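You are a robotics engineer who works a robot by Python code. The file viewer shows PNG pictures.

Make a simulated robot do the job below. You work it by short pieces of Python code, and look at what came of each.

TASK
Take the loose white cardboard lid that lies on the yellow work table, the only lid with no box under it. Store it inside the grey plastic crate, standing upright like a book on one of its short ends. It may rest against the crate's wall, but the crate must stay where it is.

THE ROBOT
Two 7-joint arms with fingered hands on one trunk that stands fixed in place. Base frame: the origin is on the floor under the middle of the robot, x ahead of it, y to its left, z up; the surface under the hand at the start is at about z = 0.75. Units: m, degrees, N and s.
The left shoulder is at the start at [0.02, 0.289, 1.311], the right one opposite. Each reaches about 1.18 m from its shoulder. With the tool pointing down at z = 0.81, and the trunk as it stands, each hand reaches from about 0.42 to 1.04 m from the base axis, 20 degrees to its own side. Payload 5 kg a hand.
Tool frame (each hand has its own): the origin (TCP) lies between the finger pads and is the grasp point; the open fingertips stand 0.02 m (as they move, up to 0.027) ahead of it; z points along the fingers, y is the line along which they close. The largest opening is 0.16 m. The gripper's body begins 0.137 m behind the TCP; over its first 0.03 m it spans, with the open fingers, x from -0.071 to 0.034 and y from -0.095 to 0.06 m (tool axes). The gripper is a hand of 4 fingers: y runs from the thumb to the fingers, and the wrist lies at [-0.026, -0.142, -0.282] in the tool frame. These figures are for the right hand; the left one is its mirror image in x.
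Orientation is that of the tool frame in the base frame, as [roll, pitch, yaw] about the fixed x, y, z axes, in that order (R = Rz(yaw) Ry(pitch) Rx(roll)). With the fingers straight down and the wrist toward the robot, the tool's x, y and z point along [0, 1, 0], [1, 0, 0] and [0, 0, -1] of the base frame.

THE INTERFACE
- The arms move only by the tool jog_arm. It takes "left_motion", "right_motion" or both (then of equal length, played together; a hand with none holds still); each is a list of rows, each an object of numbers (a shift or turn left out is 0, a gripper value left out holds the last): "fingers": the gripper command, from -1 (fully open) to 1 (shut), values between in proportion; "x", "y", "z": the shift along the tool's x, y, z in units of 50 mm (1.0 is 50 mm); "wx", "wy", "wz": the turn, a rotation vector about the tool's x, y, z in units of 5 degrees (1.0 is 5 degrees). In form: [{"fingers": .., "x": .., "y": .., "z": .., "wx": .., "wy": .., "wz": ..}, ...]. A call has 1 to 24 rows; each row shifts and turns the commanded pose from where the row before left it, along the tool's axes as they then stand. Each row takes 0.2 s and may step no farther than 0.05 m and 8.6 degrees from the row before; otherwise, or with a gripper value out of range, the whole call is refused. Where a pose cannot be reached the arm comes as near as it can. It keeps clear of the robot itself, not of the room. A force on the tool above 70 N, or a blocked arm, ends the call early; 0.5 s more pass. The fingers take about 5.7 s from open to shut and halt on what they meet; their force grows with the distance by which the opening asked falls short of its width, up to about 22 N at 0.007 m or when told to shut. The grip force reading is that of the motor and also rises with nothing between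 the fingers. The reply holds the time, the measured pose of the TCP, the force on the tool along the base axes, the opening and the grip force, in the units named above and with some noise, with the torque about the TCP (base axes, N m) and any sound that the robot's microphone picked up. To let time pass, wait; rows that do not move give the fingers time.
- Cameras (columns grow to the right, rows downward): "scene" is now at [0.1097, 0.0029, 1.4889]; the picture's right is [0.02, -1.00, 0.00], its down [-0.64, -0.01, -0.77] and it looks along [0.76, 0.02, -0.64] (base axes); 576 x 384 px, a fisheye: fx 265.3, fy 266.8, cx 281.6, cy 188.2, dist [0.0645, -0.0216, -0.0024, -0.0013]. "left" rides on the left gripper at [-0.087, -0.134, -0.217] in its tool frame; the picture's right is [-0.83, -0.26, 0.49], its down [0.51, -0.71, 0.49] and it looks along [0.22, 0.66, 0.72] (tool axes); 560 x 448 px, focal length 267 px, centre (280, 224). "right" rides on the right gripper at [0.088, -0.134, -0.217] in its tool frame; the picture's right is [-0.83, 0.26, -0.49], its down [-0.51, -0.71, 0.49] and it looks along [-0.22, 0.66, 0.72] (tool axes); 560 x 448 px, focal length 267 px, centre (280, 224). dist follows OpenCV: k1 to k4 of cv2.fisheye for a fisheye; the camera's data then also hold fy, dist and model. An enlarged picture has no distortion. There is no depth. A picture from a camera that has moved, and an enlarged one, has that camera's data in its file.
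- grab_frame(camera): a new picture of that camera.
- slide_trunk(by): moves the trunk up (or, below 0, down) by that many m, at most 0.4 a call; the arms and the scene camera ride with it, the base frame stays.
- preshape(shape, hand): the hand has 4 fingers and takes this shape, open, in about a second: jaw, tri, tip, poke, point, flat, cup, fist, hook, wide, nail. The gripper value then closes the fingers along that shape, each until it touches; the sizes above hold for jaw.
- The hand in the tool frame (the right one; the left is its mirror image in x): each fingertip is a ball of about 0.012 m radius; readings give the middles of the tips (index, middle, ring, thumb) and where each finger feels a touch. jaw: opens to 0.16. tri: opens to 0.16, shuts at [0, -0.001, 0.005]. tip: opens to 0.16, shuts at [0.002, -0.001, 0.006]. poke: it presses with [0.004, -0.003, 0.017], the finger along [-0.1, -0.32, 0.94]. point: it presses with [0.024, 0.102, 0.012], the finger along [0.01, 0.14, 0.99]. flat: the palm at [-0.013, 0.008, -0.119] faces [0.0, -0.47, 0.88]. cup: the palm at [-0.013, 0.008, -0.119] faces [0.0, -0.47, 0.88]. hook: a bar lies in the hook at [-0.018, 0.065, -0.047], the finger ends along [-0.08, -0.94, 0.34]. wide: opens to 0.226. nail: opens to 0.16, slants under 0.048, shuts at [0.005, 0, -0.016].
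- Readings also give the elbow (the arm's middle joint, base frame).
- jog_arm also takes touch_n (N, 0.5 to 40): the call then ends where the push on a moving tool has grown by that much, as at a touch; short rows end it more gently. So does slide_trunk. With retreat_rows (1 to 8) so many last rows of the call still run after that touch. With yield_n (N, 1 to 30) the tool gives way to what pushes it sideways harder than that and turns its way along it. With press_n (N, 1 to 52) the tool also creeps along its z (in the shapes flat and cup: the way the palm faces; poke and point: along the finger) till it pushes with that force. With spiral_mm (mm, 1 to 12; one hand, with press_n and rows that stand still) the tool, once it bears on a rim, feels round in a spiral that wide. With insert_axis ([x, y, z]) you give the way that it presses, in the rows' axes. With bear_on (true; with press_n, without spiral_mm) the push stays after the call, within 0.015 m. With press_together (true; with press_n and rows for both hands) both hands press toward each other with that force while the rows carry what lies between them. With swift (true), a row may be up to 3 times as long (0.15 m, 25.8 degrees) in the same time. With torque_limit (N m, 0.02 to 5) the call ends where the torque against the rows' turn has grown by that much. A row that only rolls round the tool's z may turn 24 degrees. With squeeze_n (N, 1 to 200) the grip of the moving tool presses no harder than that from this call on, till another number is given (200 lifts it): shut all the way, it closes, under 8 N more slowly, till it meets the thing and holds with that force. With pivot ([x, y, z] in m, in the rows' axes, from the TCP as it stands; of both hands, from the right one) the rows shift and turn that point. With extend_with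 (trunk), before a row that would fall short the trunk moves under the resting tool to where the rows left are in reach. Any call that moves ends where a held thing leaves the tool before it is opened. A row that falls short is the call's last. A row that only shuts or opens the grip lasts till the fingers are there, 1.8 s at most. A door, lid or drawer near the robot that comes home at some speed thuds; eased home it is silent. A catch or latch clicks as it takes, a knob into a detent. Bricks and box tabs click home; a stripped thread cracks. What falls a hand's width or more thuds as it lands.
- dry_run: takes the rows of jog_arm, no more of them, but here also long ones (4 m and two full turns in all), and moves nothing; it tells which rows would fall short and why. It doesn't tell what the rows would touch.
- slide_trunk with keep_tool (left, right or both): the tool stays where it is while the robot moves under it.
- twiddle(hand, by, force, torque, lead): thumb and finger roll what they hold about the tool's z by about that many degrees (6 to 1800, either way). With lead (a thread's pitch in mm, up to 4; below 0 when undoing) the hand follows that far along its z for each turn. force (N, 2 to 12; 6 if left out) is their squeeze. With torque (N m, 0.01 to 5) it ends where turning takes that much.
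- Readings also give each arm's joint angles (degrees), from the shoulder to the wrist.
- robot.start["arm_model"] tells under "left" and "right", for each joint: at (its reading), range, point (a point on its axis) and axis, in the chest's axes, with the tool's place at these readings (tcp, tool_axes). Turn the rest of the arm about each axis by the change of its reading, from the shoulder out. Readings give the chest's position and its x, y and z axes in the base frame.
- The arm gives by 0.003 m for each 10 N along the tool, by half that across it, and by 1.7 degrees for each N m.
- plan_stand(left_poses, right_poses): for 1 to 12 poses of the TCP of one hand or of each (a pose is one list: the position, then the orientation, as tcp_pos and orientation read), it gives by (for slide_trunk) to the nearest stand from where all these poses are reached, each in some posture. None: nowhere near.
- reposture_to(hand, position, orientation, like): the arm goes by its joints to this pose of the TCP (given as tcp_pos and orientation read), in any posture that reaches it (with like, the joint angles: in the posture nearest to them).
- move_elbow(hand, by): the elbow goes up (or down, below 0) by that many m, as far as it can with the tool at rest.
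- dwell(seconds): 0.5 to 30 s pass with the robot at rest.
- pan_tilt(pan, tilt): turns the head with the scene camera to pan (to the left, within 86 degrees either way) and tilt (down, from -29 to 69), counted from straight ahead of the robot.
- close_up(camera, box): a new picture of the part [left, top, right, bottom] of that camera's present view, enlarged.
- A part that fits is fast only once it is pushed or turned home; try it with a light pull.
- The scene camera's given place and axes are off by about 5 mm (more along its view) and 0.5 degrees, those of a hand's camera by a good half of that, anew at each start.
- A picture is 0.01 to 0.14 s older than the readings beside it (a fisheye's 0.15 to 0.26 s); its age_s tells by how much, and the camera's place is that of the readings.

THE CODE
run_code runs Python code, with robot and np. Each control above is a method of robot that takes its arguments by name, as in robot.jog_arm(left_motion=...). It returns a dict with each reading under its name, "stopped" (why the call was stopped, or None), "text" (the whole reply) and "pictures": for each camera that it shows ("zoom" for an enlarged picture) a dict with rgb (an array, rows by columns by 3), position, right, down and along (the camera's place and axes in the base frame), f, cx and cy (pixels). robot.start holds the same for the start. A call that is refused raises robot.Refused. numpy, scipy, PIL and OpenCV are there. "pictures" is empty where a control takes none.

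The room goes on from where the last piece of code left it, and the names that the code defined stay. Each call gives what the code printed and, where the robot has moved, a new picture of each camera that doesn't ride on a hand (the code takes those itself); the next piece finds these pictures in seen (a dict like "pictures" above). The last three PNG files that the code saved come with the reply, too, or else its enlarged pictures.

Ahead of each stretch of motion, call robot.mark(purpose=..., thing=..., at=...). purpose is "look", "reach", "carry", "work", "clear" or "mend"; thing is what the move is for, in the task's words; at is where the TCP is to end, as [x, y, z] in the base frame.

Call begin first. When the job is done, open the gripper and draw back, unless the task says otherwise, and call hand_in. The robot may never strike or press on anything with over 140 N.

Request:
begin()

```text
The code runs in /workdir/runs/start0.
time: 0.0
left_tcp_pos: [0.7023, 0.3163, 1.0242]
left_orientation: [-180.0, 0.0, 90.0]
left_wrist_force: [0.1, 0.2, -0.2]
left_ft_torque: [0.01, -0.02, 0.0]
left_width: 0.1597
left_gripper_force: 0.0
left_shape: jaw
left_fingertips: [[-0.011, 0.0914, 0.0043], [0.0189, 0.0922, 0.0056], [0.0474, 0.0929, -0.0004], [-0.0001, -0.0925, 0.0032]]
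left_joint angles: [143.7, 6.4, -2.5, 113.1, -5.0, 6.9, -1.9]
left_elbow: [0.3112, 0.341, 1.6493]
right_tcp_pos: [0.7356, -0.234, 1.0386]
right_orientation: [-179.9, 0.0, 90.0]
right_wrist_force: [0.5, -0.8, 0.3]
right_ft_torque: [-0.04, 0.0, 0.03]
right_width: 0.1596
right_gripper_force: 0.0
right_shape: jaw
right_fingertips: [[0.0114, 0.0904, 0.0049], [-0.019, 0.0916, 0.006], [-0.0475, 0.0937, -0.0003], [0.0004, -0.0931, 0.0029]]
right_joint angles: [142.7, -3.3, 0.9, 107.8, 0.2, 2.6, 3.3]
right_elbow: [0.3175, -0.2607, 1.6443]
trunk travel left (down, up): [-0.313, 0.377]
chest position: [0.0104, 0.0011, 1.3102]
chest axes: [[1.0, 0.0, -0.0079], [0.0, 1.0, -0.0006], [0.0079, 0.0006, 1.0]]
head pan, tilt: [1.3, 39.6]
at 0 s; pictures: scene
```

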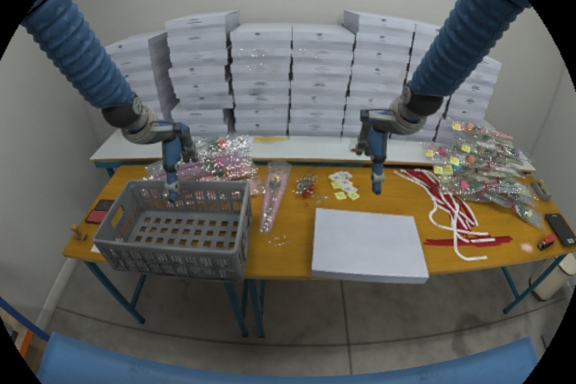

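```python
import json
from PIL import Image
print(robot.start.keys())
print(robot.start['arm_model'])
p=robot.start['pictures']['scene']
print({k:v for k,v in p.items() if k!='rgb'})
r=robot.close_up(camera='scene',box=[290,185,450,305])
z1=r['pictures']['zoom']
print({k:v for k,v in z1.items() if k!='rgb'}, z1['rgb'].shape)
r=robot.close_up(camera='scene',box=[80,160,270,300])
z2=r['pictures']['zoom']
print({k:v for k,v in z2.items() if k!='rgb'})
Image.fromarray(z1['rgb']).save('z1.png');Image.fromarray(z2['rgb']).save('z2.png')
Image.fromarray(p['rgb']).resize((1728,1152),Image.LANCZOS).save('s.png')
```

```text
dict_keys(['stopped', 'text', 'time', 'left_tcp_pos', 'left_orientation', 'left_wrist_force', 'left_ft_torque', 'left_width', 'left_gripper_force', 'left_shape', 'left_fingertips', 'left_joint angles', 'left_elbow', 'right_tcp_pos', 'right_orientation', 'right_wrist_force', 'right_ft_torque', 'right_width', 'right_gripper_force', 'right_shape', 'right_fingertips', 'right_joint angles', 'right_elbow', 'trunk travel left (down, up)', 'chest position', 'chest axes', 'head pan, tilt', 'pictures', 'arm_model'])
{'left': {'at': [143.72, 6.42, -2.49, 113.07, -4.95, 6.86, -1.94], 'range': [[-66.0, 170.0], [-23.0, 147.0], [-147.0, 147.0], [2.0, 144.0], [-164.0, 164.0], [-115.0, 115.0], [-172.0, 172.0]], 'point': [[0.0096, 0.2074, 0.0012], [0.0096, 0.2882, 0.0012], [0.0877, 0.3032, 0.1093], [0.2977, 0.3395, 0.3412], [0.3952, 0.3432, 0.2456], [0.5397, 0.3422, 0.005], [0.5734, 0.3422, -0.0385]], 'axis': [[0.0, -1.0, -0.0006], [-0.8108, -0.0004, 0.5853], [-0.5816, -0.1113, -0.8058], [-0.1006, 0.9928, -0.0645], [-0.5147, 0.0035, 0.8573], [0.0267, -0.9994, 0.0202], [-0.6134, -0.0005, 0.7898]], 'slides': [False, False, False, False, False, False, False], 'tcp': [0.6862, 0.316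, -0.2749], 'tool_axes': [[0.0, 1.0, 0.0006], [0.9999, 0.0, 0.0146], [0.0146, 0.0006, -0.9999]]}, 'right': {'at': [142.65, -3.32, 0.92, 107.81, 0.16, 2.57, 3.28], 'range': [[-66.0, 170.0], [-23.0, 147.0], [-147.0, 147.0], [2.0, 144.0], [-164.0, 164.0], [-115.0, 115.0], [-172.0, 172.0]], 'point': [[0.0096, -0.2091, 0.0009], [0.0096, -0.2899, 0.0008], [0.09, -0.2822, 0.108], [0.3053, -0.2636, 0.3371], [0.4099, -0.2618, 0.2492], [0.572, -0.2623, 0.02], [0.6057, -0.2623, -0.0234]], 'axis': [[0.0, -1.0, -0.0006], [0.7997, 0.0004, -0.6004], [0.5993, 0.0575, 0.7984], [-0.0477, 0.9982, -0.036], [0.5775, -0.0019, -0.8164], [0.0454, -0.9984, 0.0344], [0.6135, 0.0007, -0.7897]], 'slides': [False, False, False, False, False, False, False], 'tcp': [0.7185, -0.2357, -0.2598], 'tool_axes': [[-0.0002, 1.0, 0.0007], [0.9999, 0.0002, 0.0147], [0.0147, 0.0007, -0.9999]]}}
{'position': array([0.1097, 0.0029, 1.4889]), 'right': array([ 2.240e-02, -9.998e-01,  5.000e-04]), 'down': array([-0.6437, -0.0147, -0.7651]), 'along': array([ 0.7649,  0.0168, -0.6439]), 'f': 265.3, 'cx': 281.6, 'cy': 188.2, 'fy': 266.8, 'dist': array([ 0.0645, -0.0216, -0.0024, -0.0013]), 'model': 'fisheye', 'age_s': 0.22}
{'position': array([0.1097, 0.0029, 1.4889]), 'right': array([ 2.240e-02, -9.998e-01,  5.000e-04]), 'down': array([-0.6437, -0.0147, -0.7651]), 'along': array([ 0.7649,  0.0168, -0.6439]), 'f': 784.1, 'cx': -24.9, 'cy': 86.1, 'age_s': 0.22} (576, 576, 3)
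{'position': array([0.1097, 0.0029, 1.4889]), 'right': array([ 2.240e-02, -9.998e-01,  5.000e-04]), 'down': array([-0.6437, -0.0147, -0.7651]), 'along': array([ 0.7649,  0.0168, -0.6439]), 'f': 617.9, 'cx': 602.8, 'cy': 160.9, 'age_s': 0.22}
at 0 s; pictures: z1.png, z2.png, s.png
```

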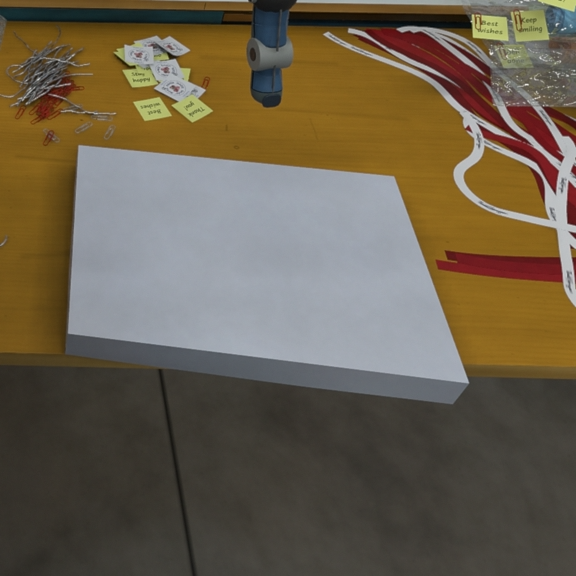

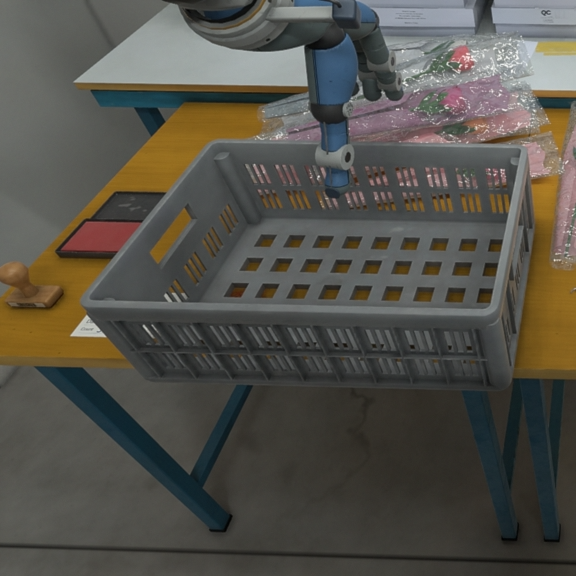

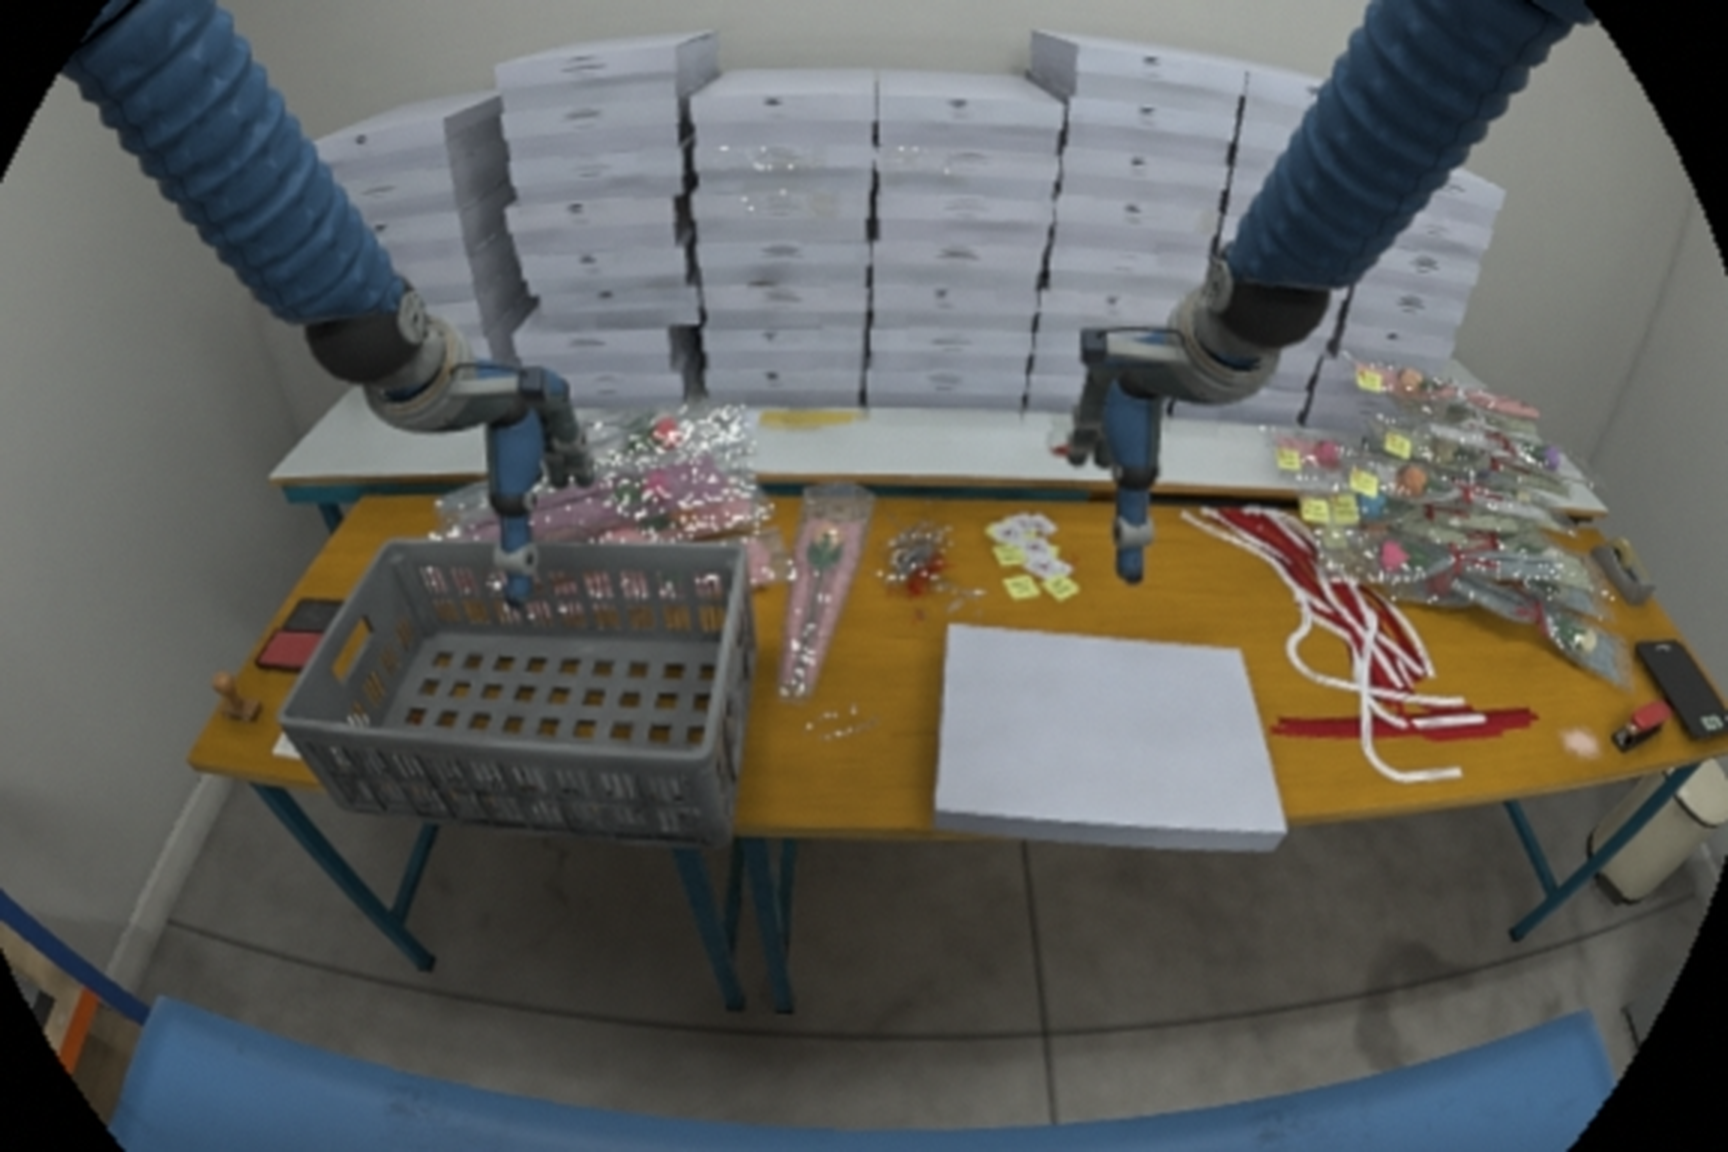

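```python
L0=robot.grab_frame(camera='left')['pictures']['left']
R0=robot.grab_frame(camera='right')['pictures']['right']
for n,p in (('l',L0),('r',R0)):
    print({k:v for k,v in p.items() if k!='rgb'})
    Image.fromarray(p['rgb']).resize((1120,896),Image.LANCZOS).save(n+'.png')
def ray(p,u,v):
    d=p['along']+p['right']*(u-p['cx'])/p['f']+p['down']*(v-p['cy'])/p.get('fy',p['f'])
    return d/np.linalg.norm(d)
def hit(p,u,v,z):
    d=ray(p,u,v); return p['position']+d*(z-p['position'][2])/d[2]
def proj(p,X):
    d=np.array(X)-p['position']; a=d@p['along']
    return np.array([p['cx']+p['f']*(d@p['right'])/a,p['cy']+p.get('fy',p['f'])*(d@p['down'])/a])
np.set_printoptions(precision=4,suppress=True)
for uv in [(79,145),(394,176),(468,383),(68,334)]:
    print(hit(z1,*uv,0.79))
for uv in [(66,353),(454,404),(0,353),(575,368)]:
    print(hit(z1,*uv,0.75))
```

```text
{'position': array([0.5688, 0.2296, 1.2396]), 'right': array([-0.2594, -0.8345, -0.4862]), 'down': array([-0.7098,  0.5061, -0.49  ]), 'along': array([ 0.6549,  0.218 , -0.7236]), 'f': 266.6, 'cx': 280.0, 'cy': 224.0, 'age_s': 0.034}
{'position': array([ 0.6012, -0.145 ,  1.256 ]), 'right': array([ 0.2587, -0.8347,  0.4862]), 'down': array([-0.7104, -0.5056, -0.4898]), 'along': array([ 0.6545, -0.2187, -0.7237]), 'f': 266.6, 'cx': 280.0, 'cy': 224.0, 'age_s': 0.044}
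[ 0.8267 -0.1135  0.79  ]
[ 0.7816 -0.4931  0.79  ]
[ 0.5105 -0.4593  0.79  ]
[ 0.5548 -0.081   0.79  ]
[ 0.5578 -0.0822  0.75  ]
[ 0.5107 -0.4618  0.75  ]
[ 0.5562 -0.0134  0.75  ]
[ 0.5526 -0.6031  0.75  ]
at 0 s; pictures: l.png, r.png
```

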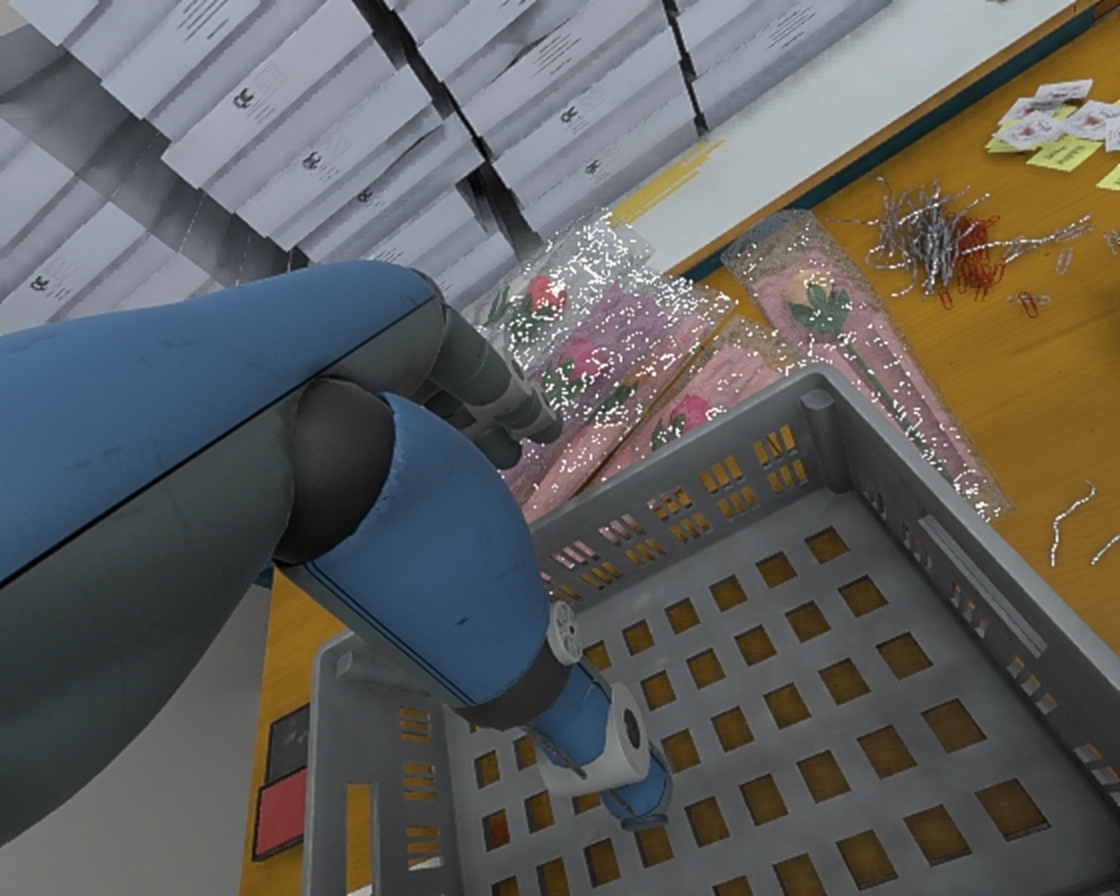

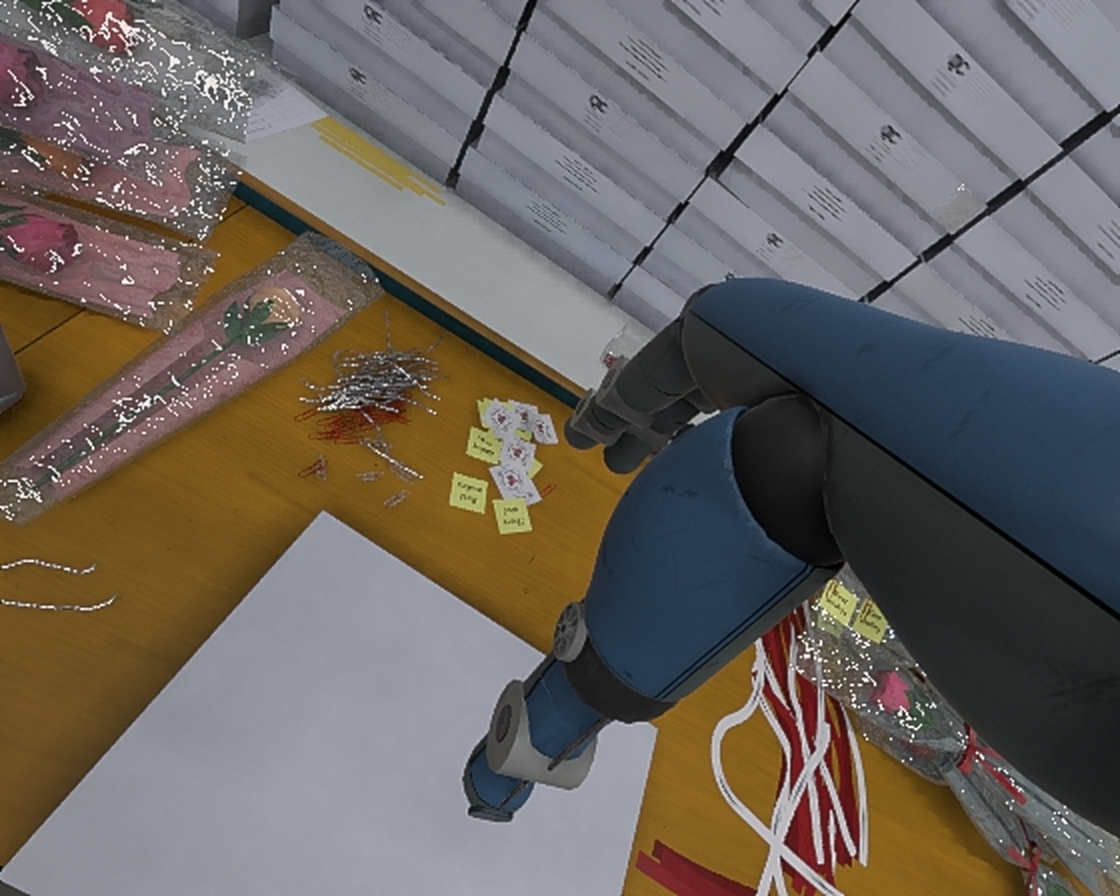

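```python
def tri(obs):
    A=np.zeros((3,3));b=np.zeros(3)
    for p,u,v in obs:
        d=ray(p,u,v);M=np.eye(3)-np.outer(d,d);A+=M;b+=M@p['position']
    X=np.linalg.solve(A,b)
    return X,[round(float(np.linalg.norm(np.cross(X-p['position'],ray(p,u,v)))),4) for p,u,v in obs]
print('lid FL',tri([(z1,79,145),(R0,323/2,511/2)]))
print('lid FR',tri([(z1,394,176),(R0,657/2,730/2)]))
print('lid NL',tri([(z1,68,334),(R0,0,873/2)]))
print('note',tri([(z1,192,122),(R0,502/2,533/2)]))
print('crate FR',tri([(z2,525,147),(L0,826/2,365/2)]))
print('crate FL',tri([(z2,211,143),(L0,318/2,648/2)]))
print('post FR',tri([(z2,515,160),(L0,817/2,399/2)]))
print('post FL',tri([(z2,222,155),(L0,346/2,663/2)]))
print('hole FR',tri([(z2,497,245),(L0,826/2,545/2)]))
for uv in [(525,147),(211,143),(82,301),(496,316)]:
    print(hit(z2,*uv,0.9))
def cu(cam,box,name=None):
    z=robot.close_up(camera=cam,box=box)['pictures']['zoom']
    if name: Image.fromarray(z['rgb']).resize((z['rgb'].shape[1]*2,z['rgb'].shape[0]*2),Image.LANCZOS).save(name)
    return z
z3=cu('scene',[170,170,270,290],'a.png')
z4=cu('scene',[85,170,185,290],'b.png')
z5=cu('left',[320,160,560,448],'c.png')
```

```text
lid FL (array([ 0.7999, -0.1067,  0.8178]), [0.0026, 0.0026])
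lid FR (array([ 0.769 , -0.4786,  0.7993]), [0.0064, 0.0064])
lid NL (array([ 0.5488, -0.0767,  0.8014]), [0.0032, 0.0032])
note (array([ 0.8872, -0.2657,  0.778 ]), [0.0042, 0.0042])
crate FR (array([0.7913, 0.1313, 0.9342]), [0.0043, 0.0043])
crate FL (array([0.796 , 0.5831, 0.9328]), [0.0014, 0.0014])
post FR (array([0.7814, 0.1457, 0.9188]), [0.0038, 0.0038])
post FL (array([0.7708, 0.5543, 0.9311]), [0.0021, 0.0021])
hole FR (array([0.7424, 0.1808, 0.7831]), [0.0034, 0.0034])
[0.8394 0.1373 0.9   ]
[0.838  0.6194 0.9   ]
[0.5418 0.6194 0.9   ]
[0.532  0.1339 0.9   ]
at 0 s; pictures: a.png, b.png, c.png
```

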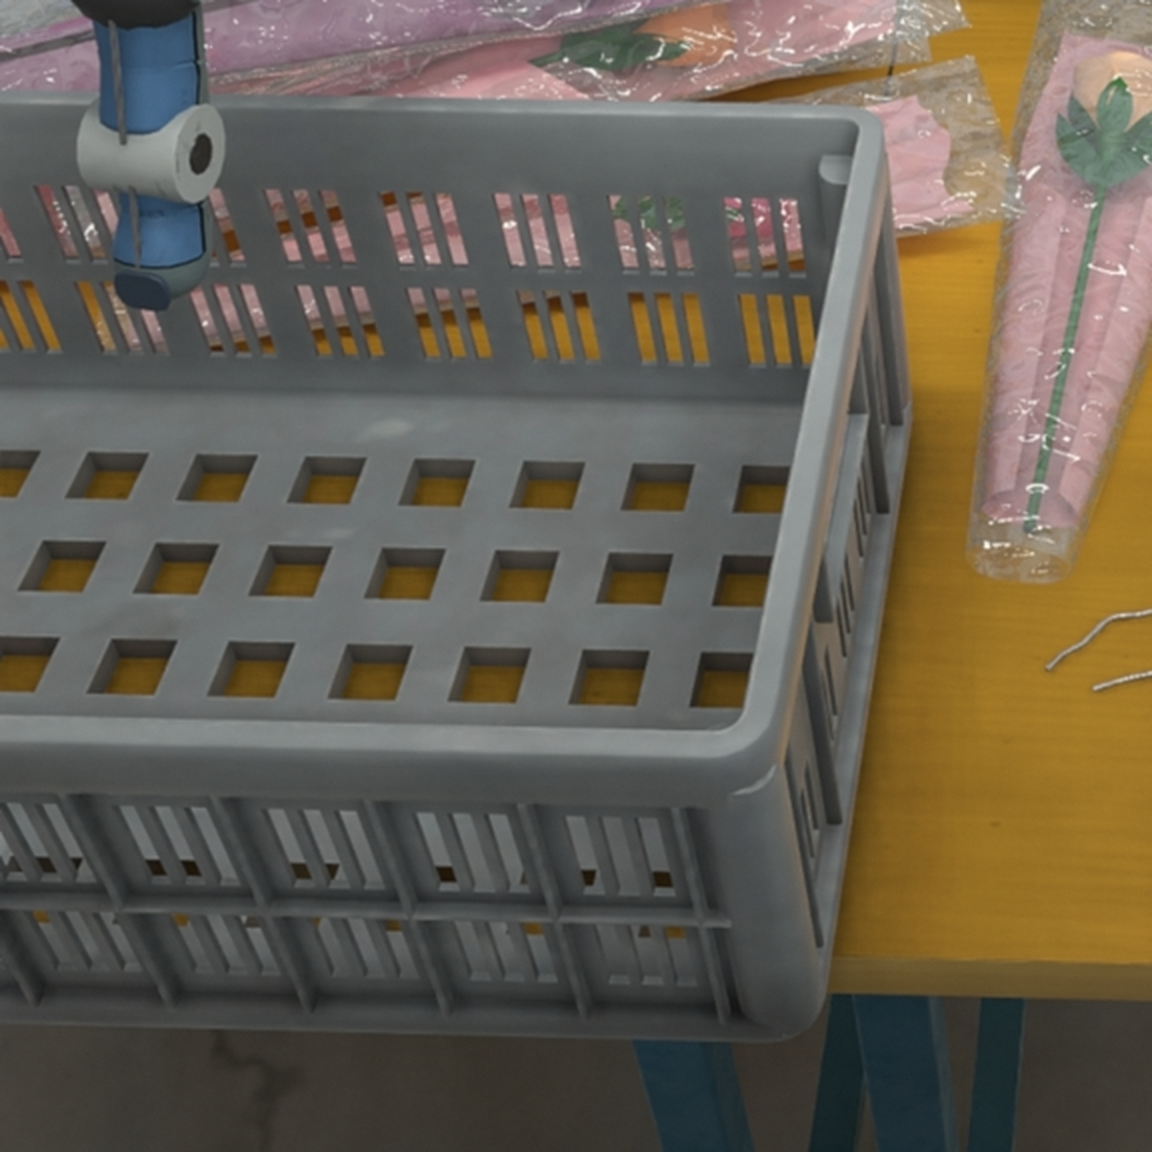

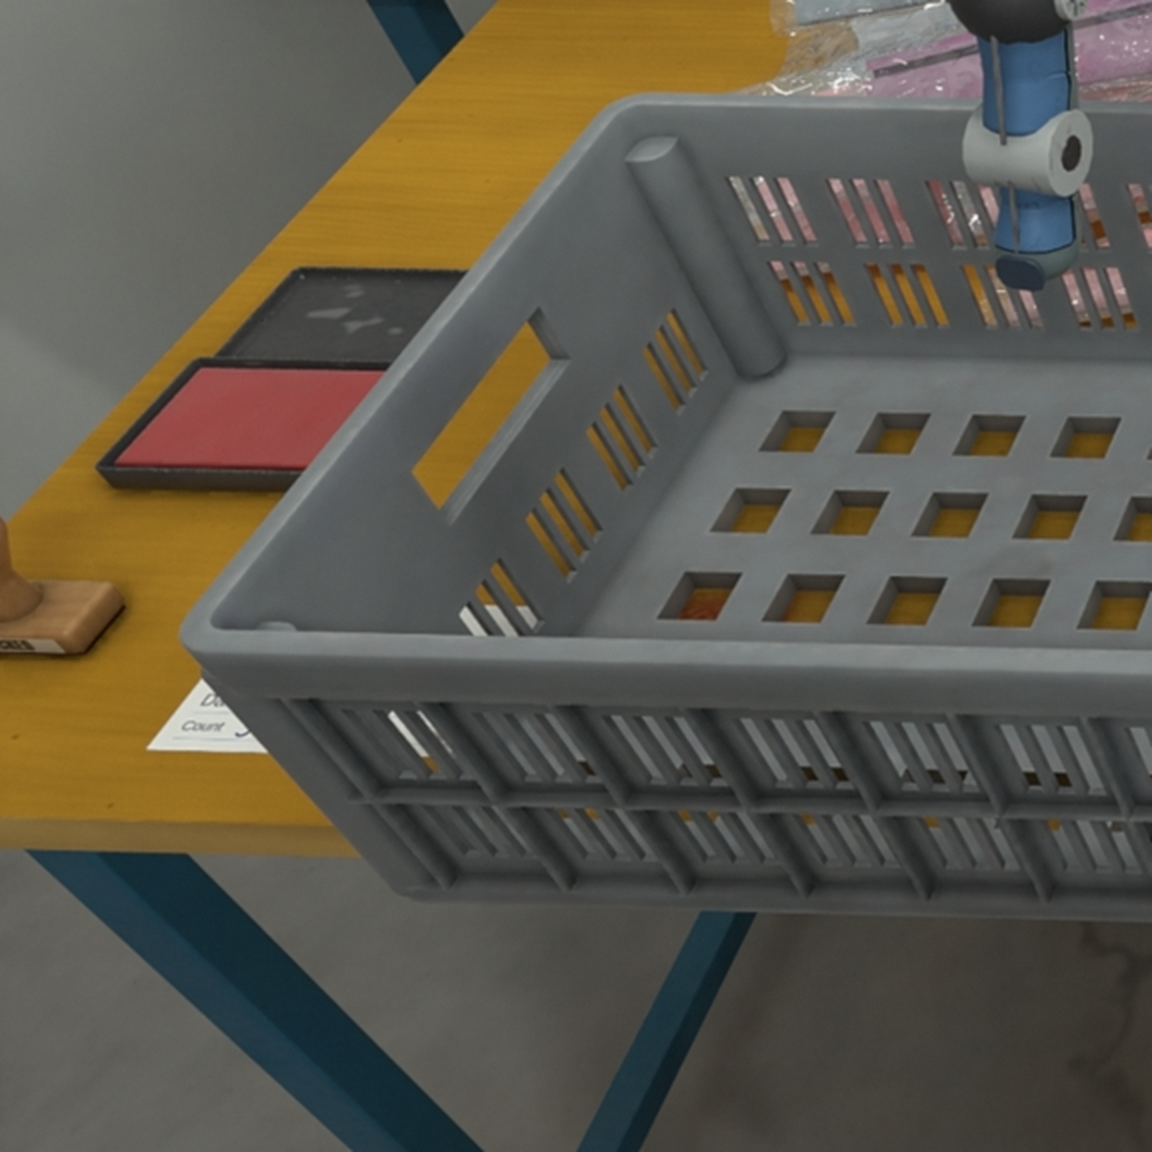

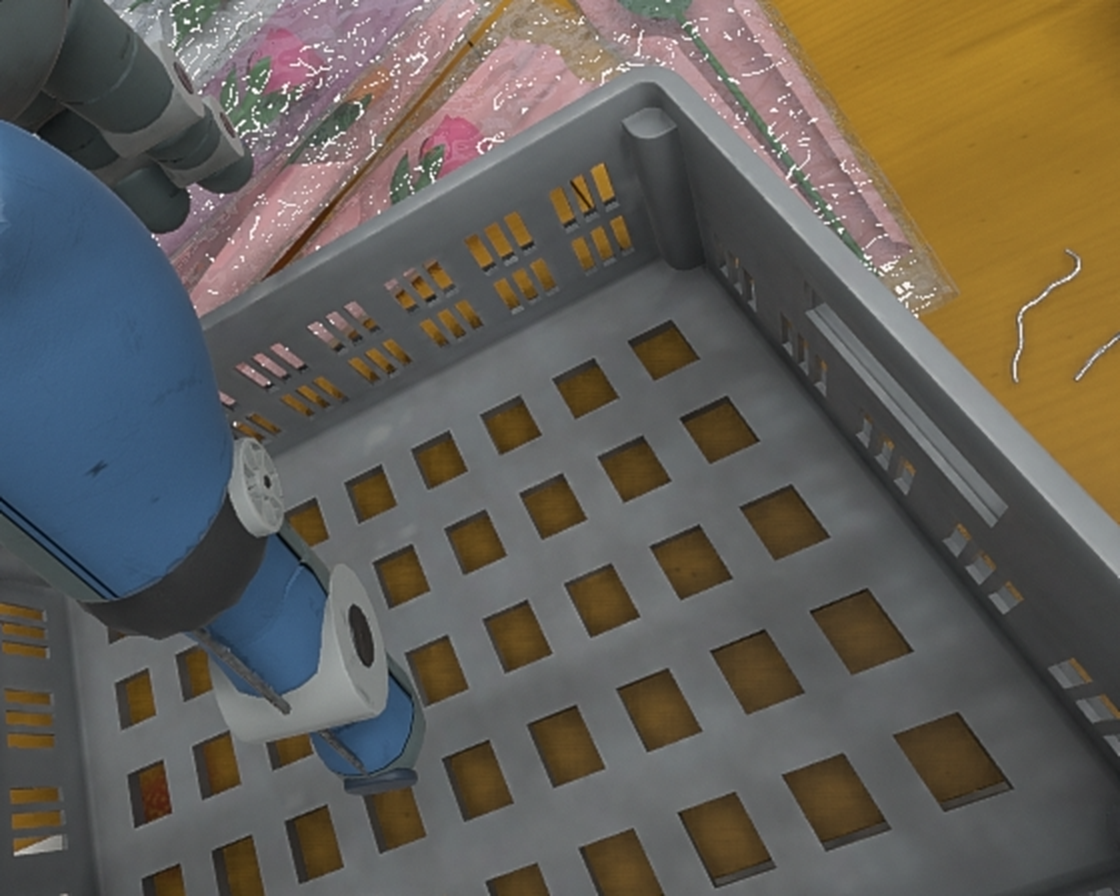

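```python
h1=cu('scene',[335,95,435,205],'a.png')
h2=cu('scene',[115,105,215,210],'b.png')
h3=cu('right',[200,120,480,420],'c.png')
```

```text
at 0 s; pictures: a.png, b.png, c.png
```

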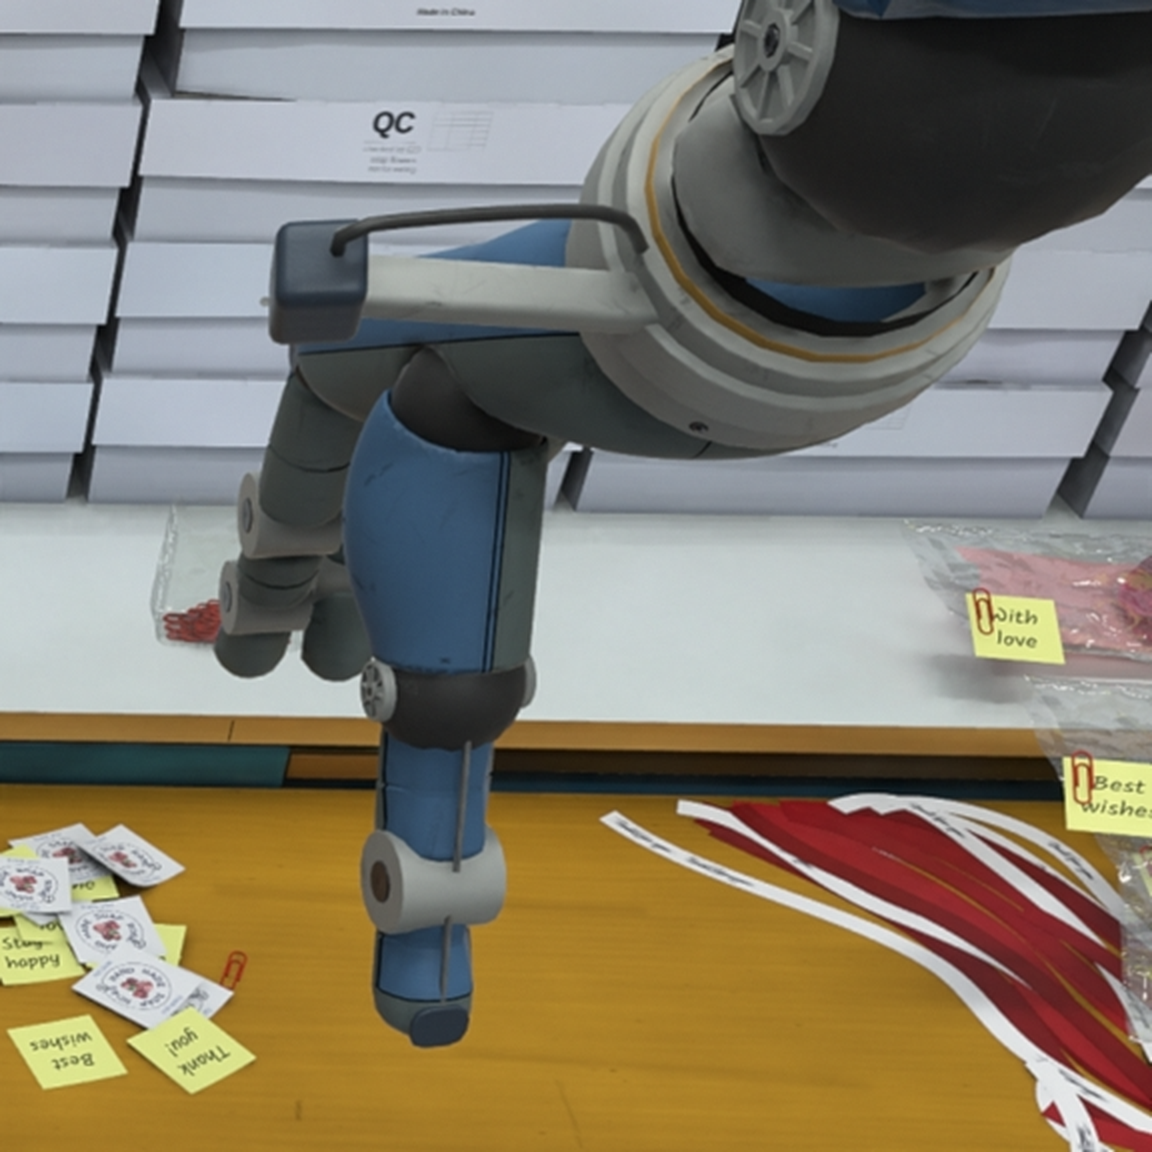

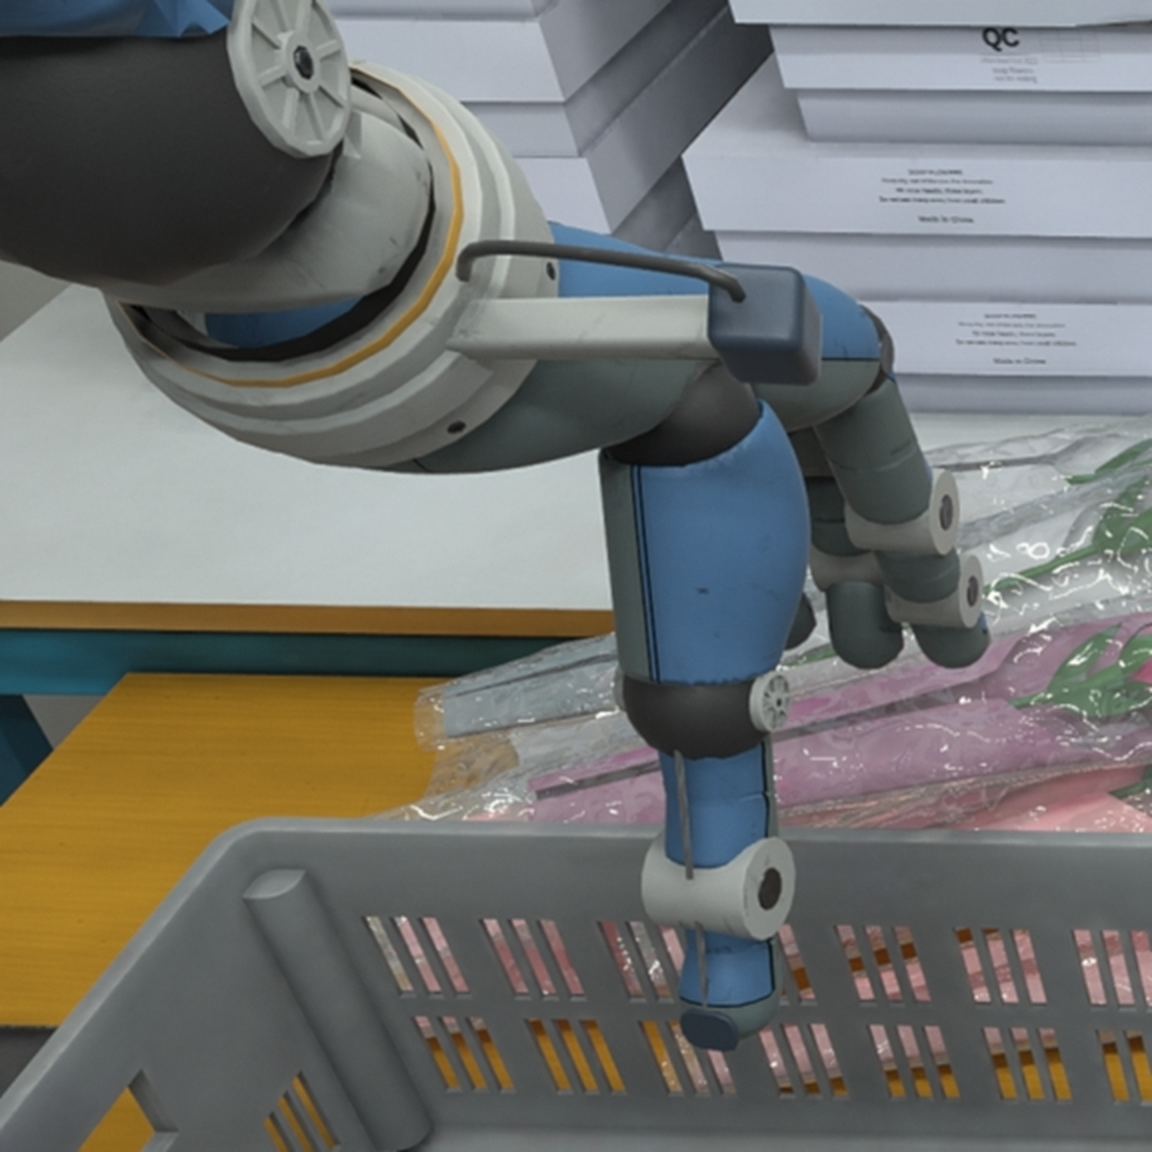

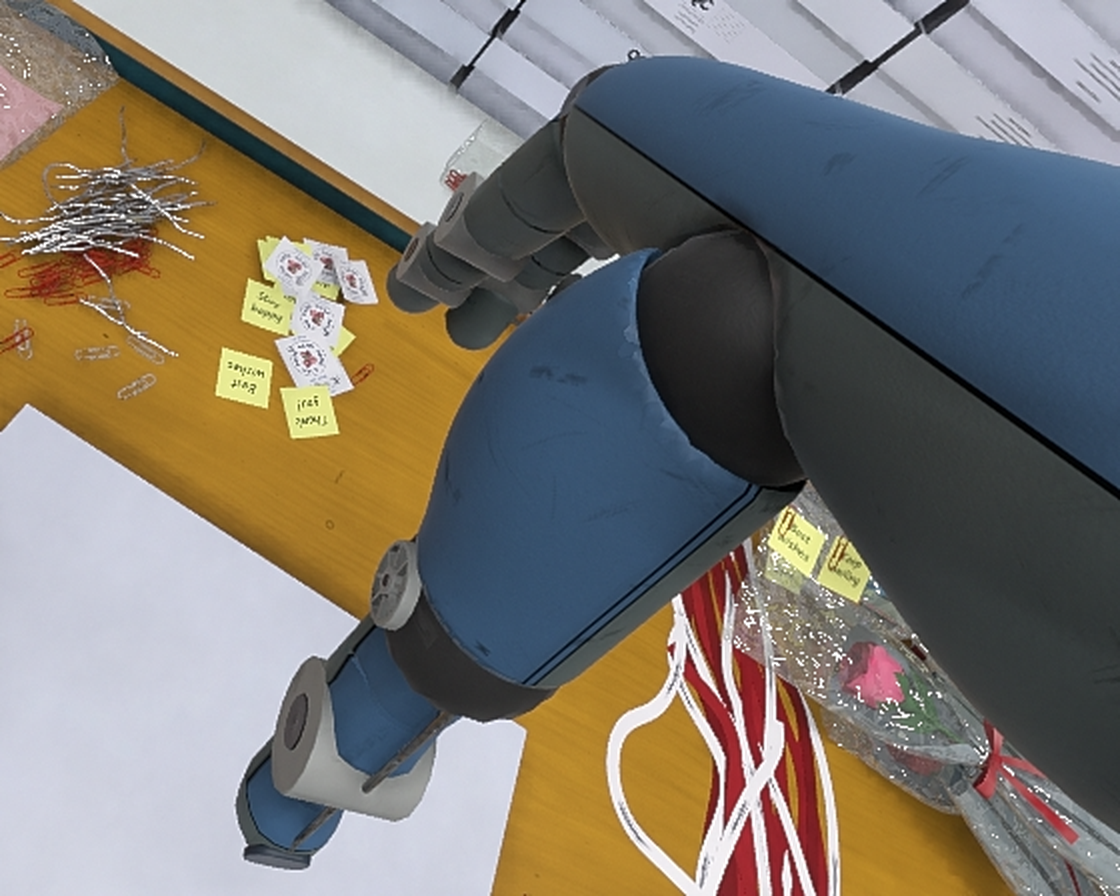

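```python
from scipy.spatial.transform import Rotation as Rot
from scipy.optimize import least_squares
S=robot.start
def pose(r,h): return np.array(r[h+'_tcp_pos']),Rot.from_euler('xyz',r[h+'_orientation'],degrees=True).as_matrix()
P,R=pose(S,'right')
def tool_hit(p,u,v,x,P,R):
    o=R.T@(p['position']-P);d=R.T@ray(p,u,v);return o+d*(x-o[0])/d[0]
for n,a,b,x in [('thIP',(380,882),(295,720),0.016),('thMCP',(371,692),(385,580),0.019),('ixPIP',(246,517),(453,206),0.025),('ixDIP',(227,595),(409,256),0.024),('ixTip',(250,643),(412,285),0.0114),('thTip',(421,995),(287,808),0.0004),('midTip',(337,645),(476,320),-0.019),('thCMC',(465,420),(740,360),0.0)]:
    X,e=tri([(h1,a[0]/2,a[1]/2),(h3,b[0]/2,b[1]/2)])
    print(n,R.T@(X-P),e,tool_hit(h3,b[0]/2,b[1]/2,x,P,R),tool_hit(h1,a[0]/2,a[1]/2,x,P,R))
k1=cu('scene',[295,160,375,240],'a.png')
k2=cu('scene',[295,230,375,300],'b.png')
k3=cu('scene',[370,205,460,295],'c.png')
```

```text
thIP [ 0.0158 -0.0891 -0.0375] [0.0049, 0.0049] [ 0.016  -0.0854 -0.0242] [ 0.016  -0.1013 -0.0478]
thMCP [ 0.0265 -0.0745 -0.0893] [0.0052, 0.0052] [ 0.019  -0.0607 -0.0598] [ 0.019  -0.0682 -0.0866]
ixPIP [ 0.0368  0.0275 -0.0868] [0.0041, 0.0041] [ 0.025   0.0821 -0.0448] [ 0.025   0.0516 -0.0724]
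ixDIP [ 0.0337  0.0378 -0.0535] [0.0035, 0.0035] [ 0.024   0.0824 -0.0128] [ 0.024   0.057  -0.0413]
ixTip [ 0.0182  0.0575 -0.0239] [0.0049, 0.0049] [0.0114 0.0925 0.0098] [ 0.0114  0.0626 -0.02  ]
thTip [-0.0006 -0.0997 -0.006 ] [0.0045, 0.0045] [ 0.0004 -0.0978  0.0035] [ 0.0004 -0.1115 -0.017 ]
midTip [-0.0158  0.0734 -0.012 ] [0.0051, 0.0051] [-0.019   0.091   0.0059] [-0.019   0.0681 -0.0162]
thCMC [ 0.0006 -0.0328 -0.1456] [0.003, 0.003] [ 0.     -0.0314 -0.1414] [ 0.     -0.0337 -0.1491]
at 0 s; pictures: a.png, b.png, c.png
```

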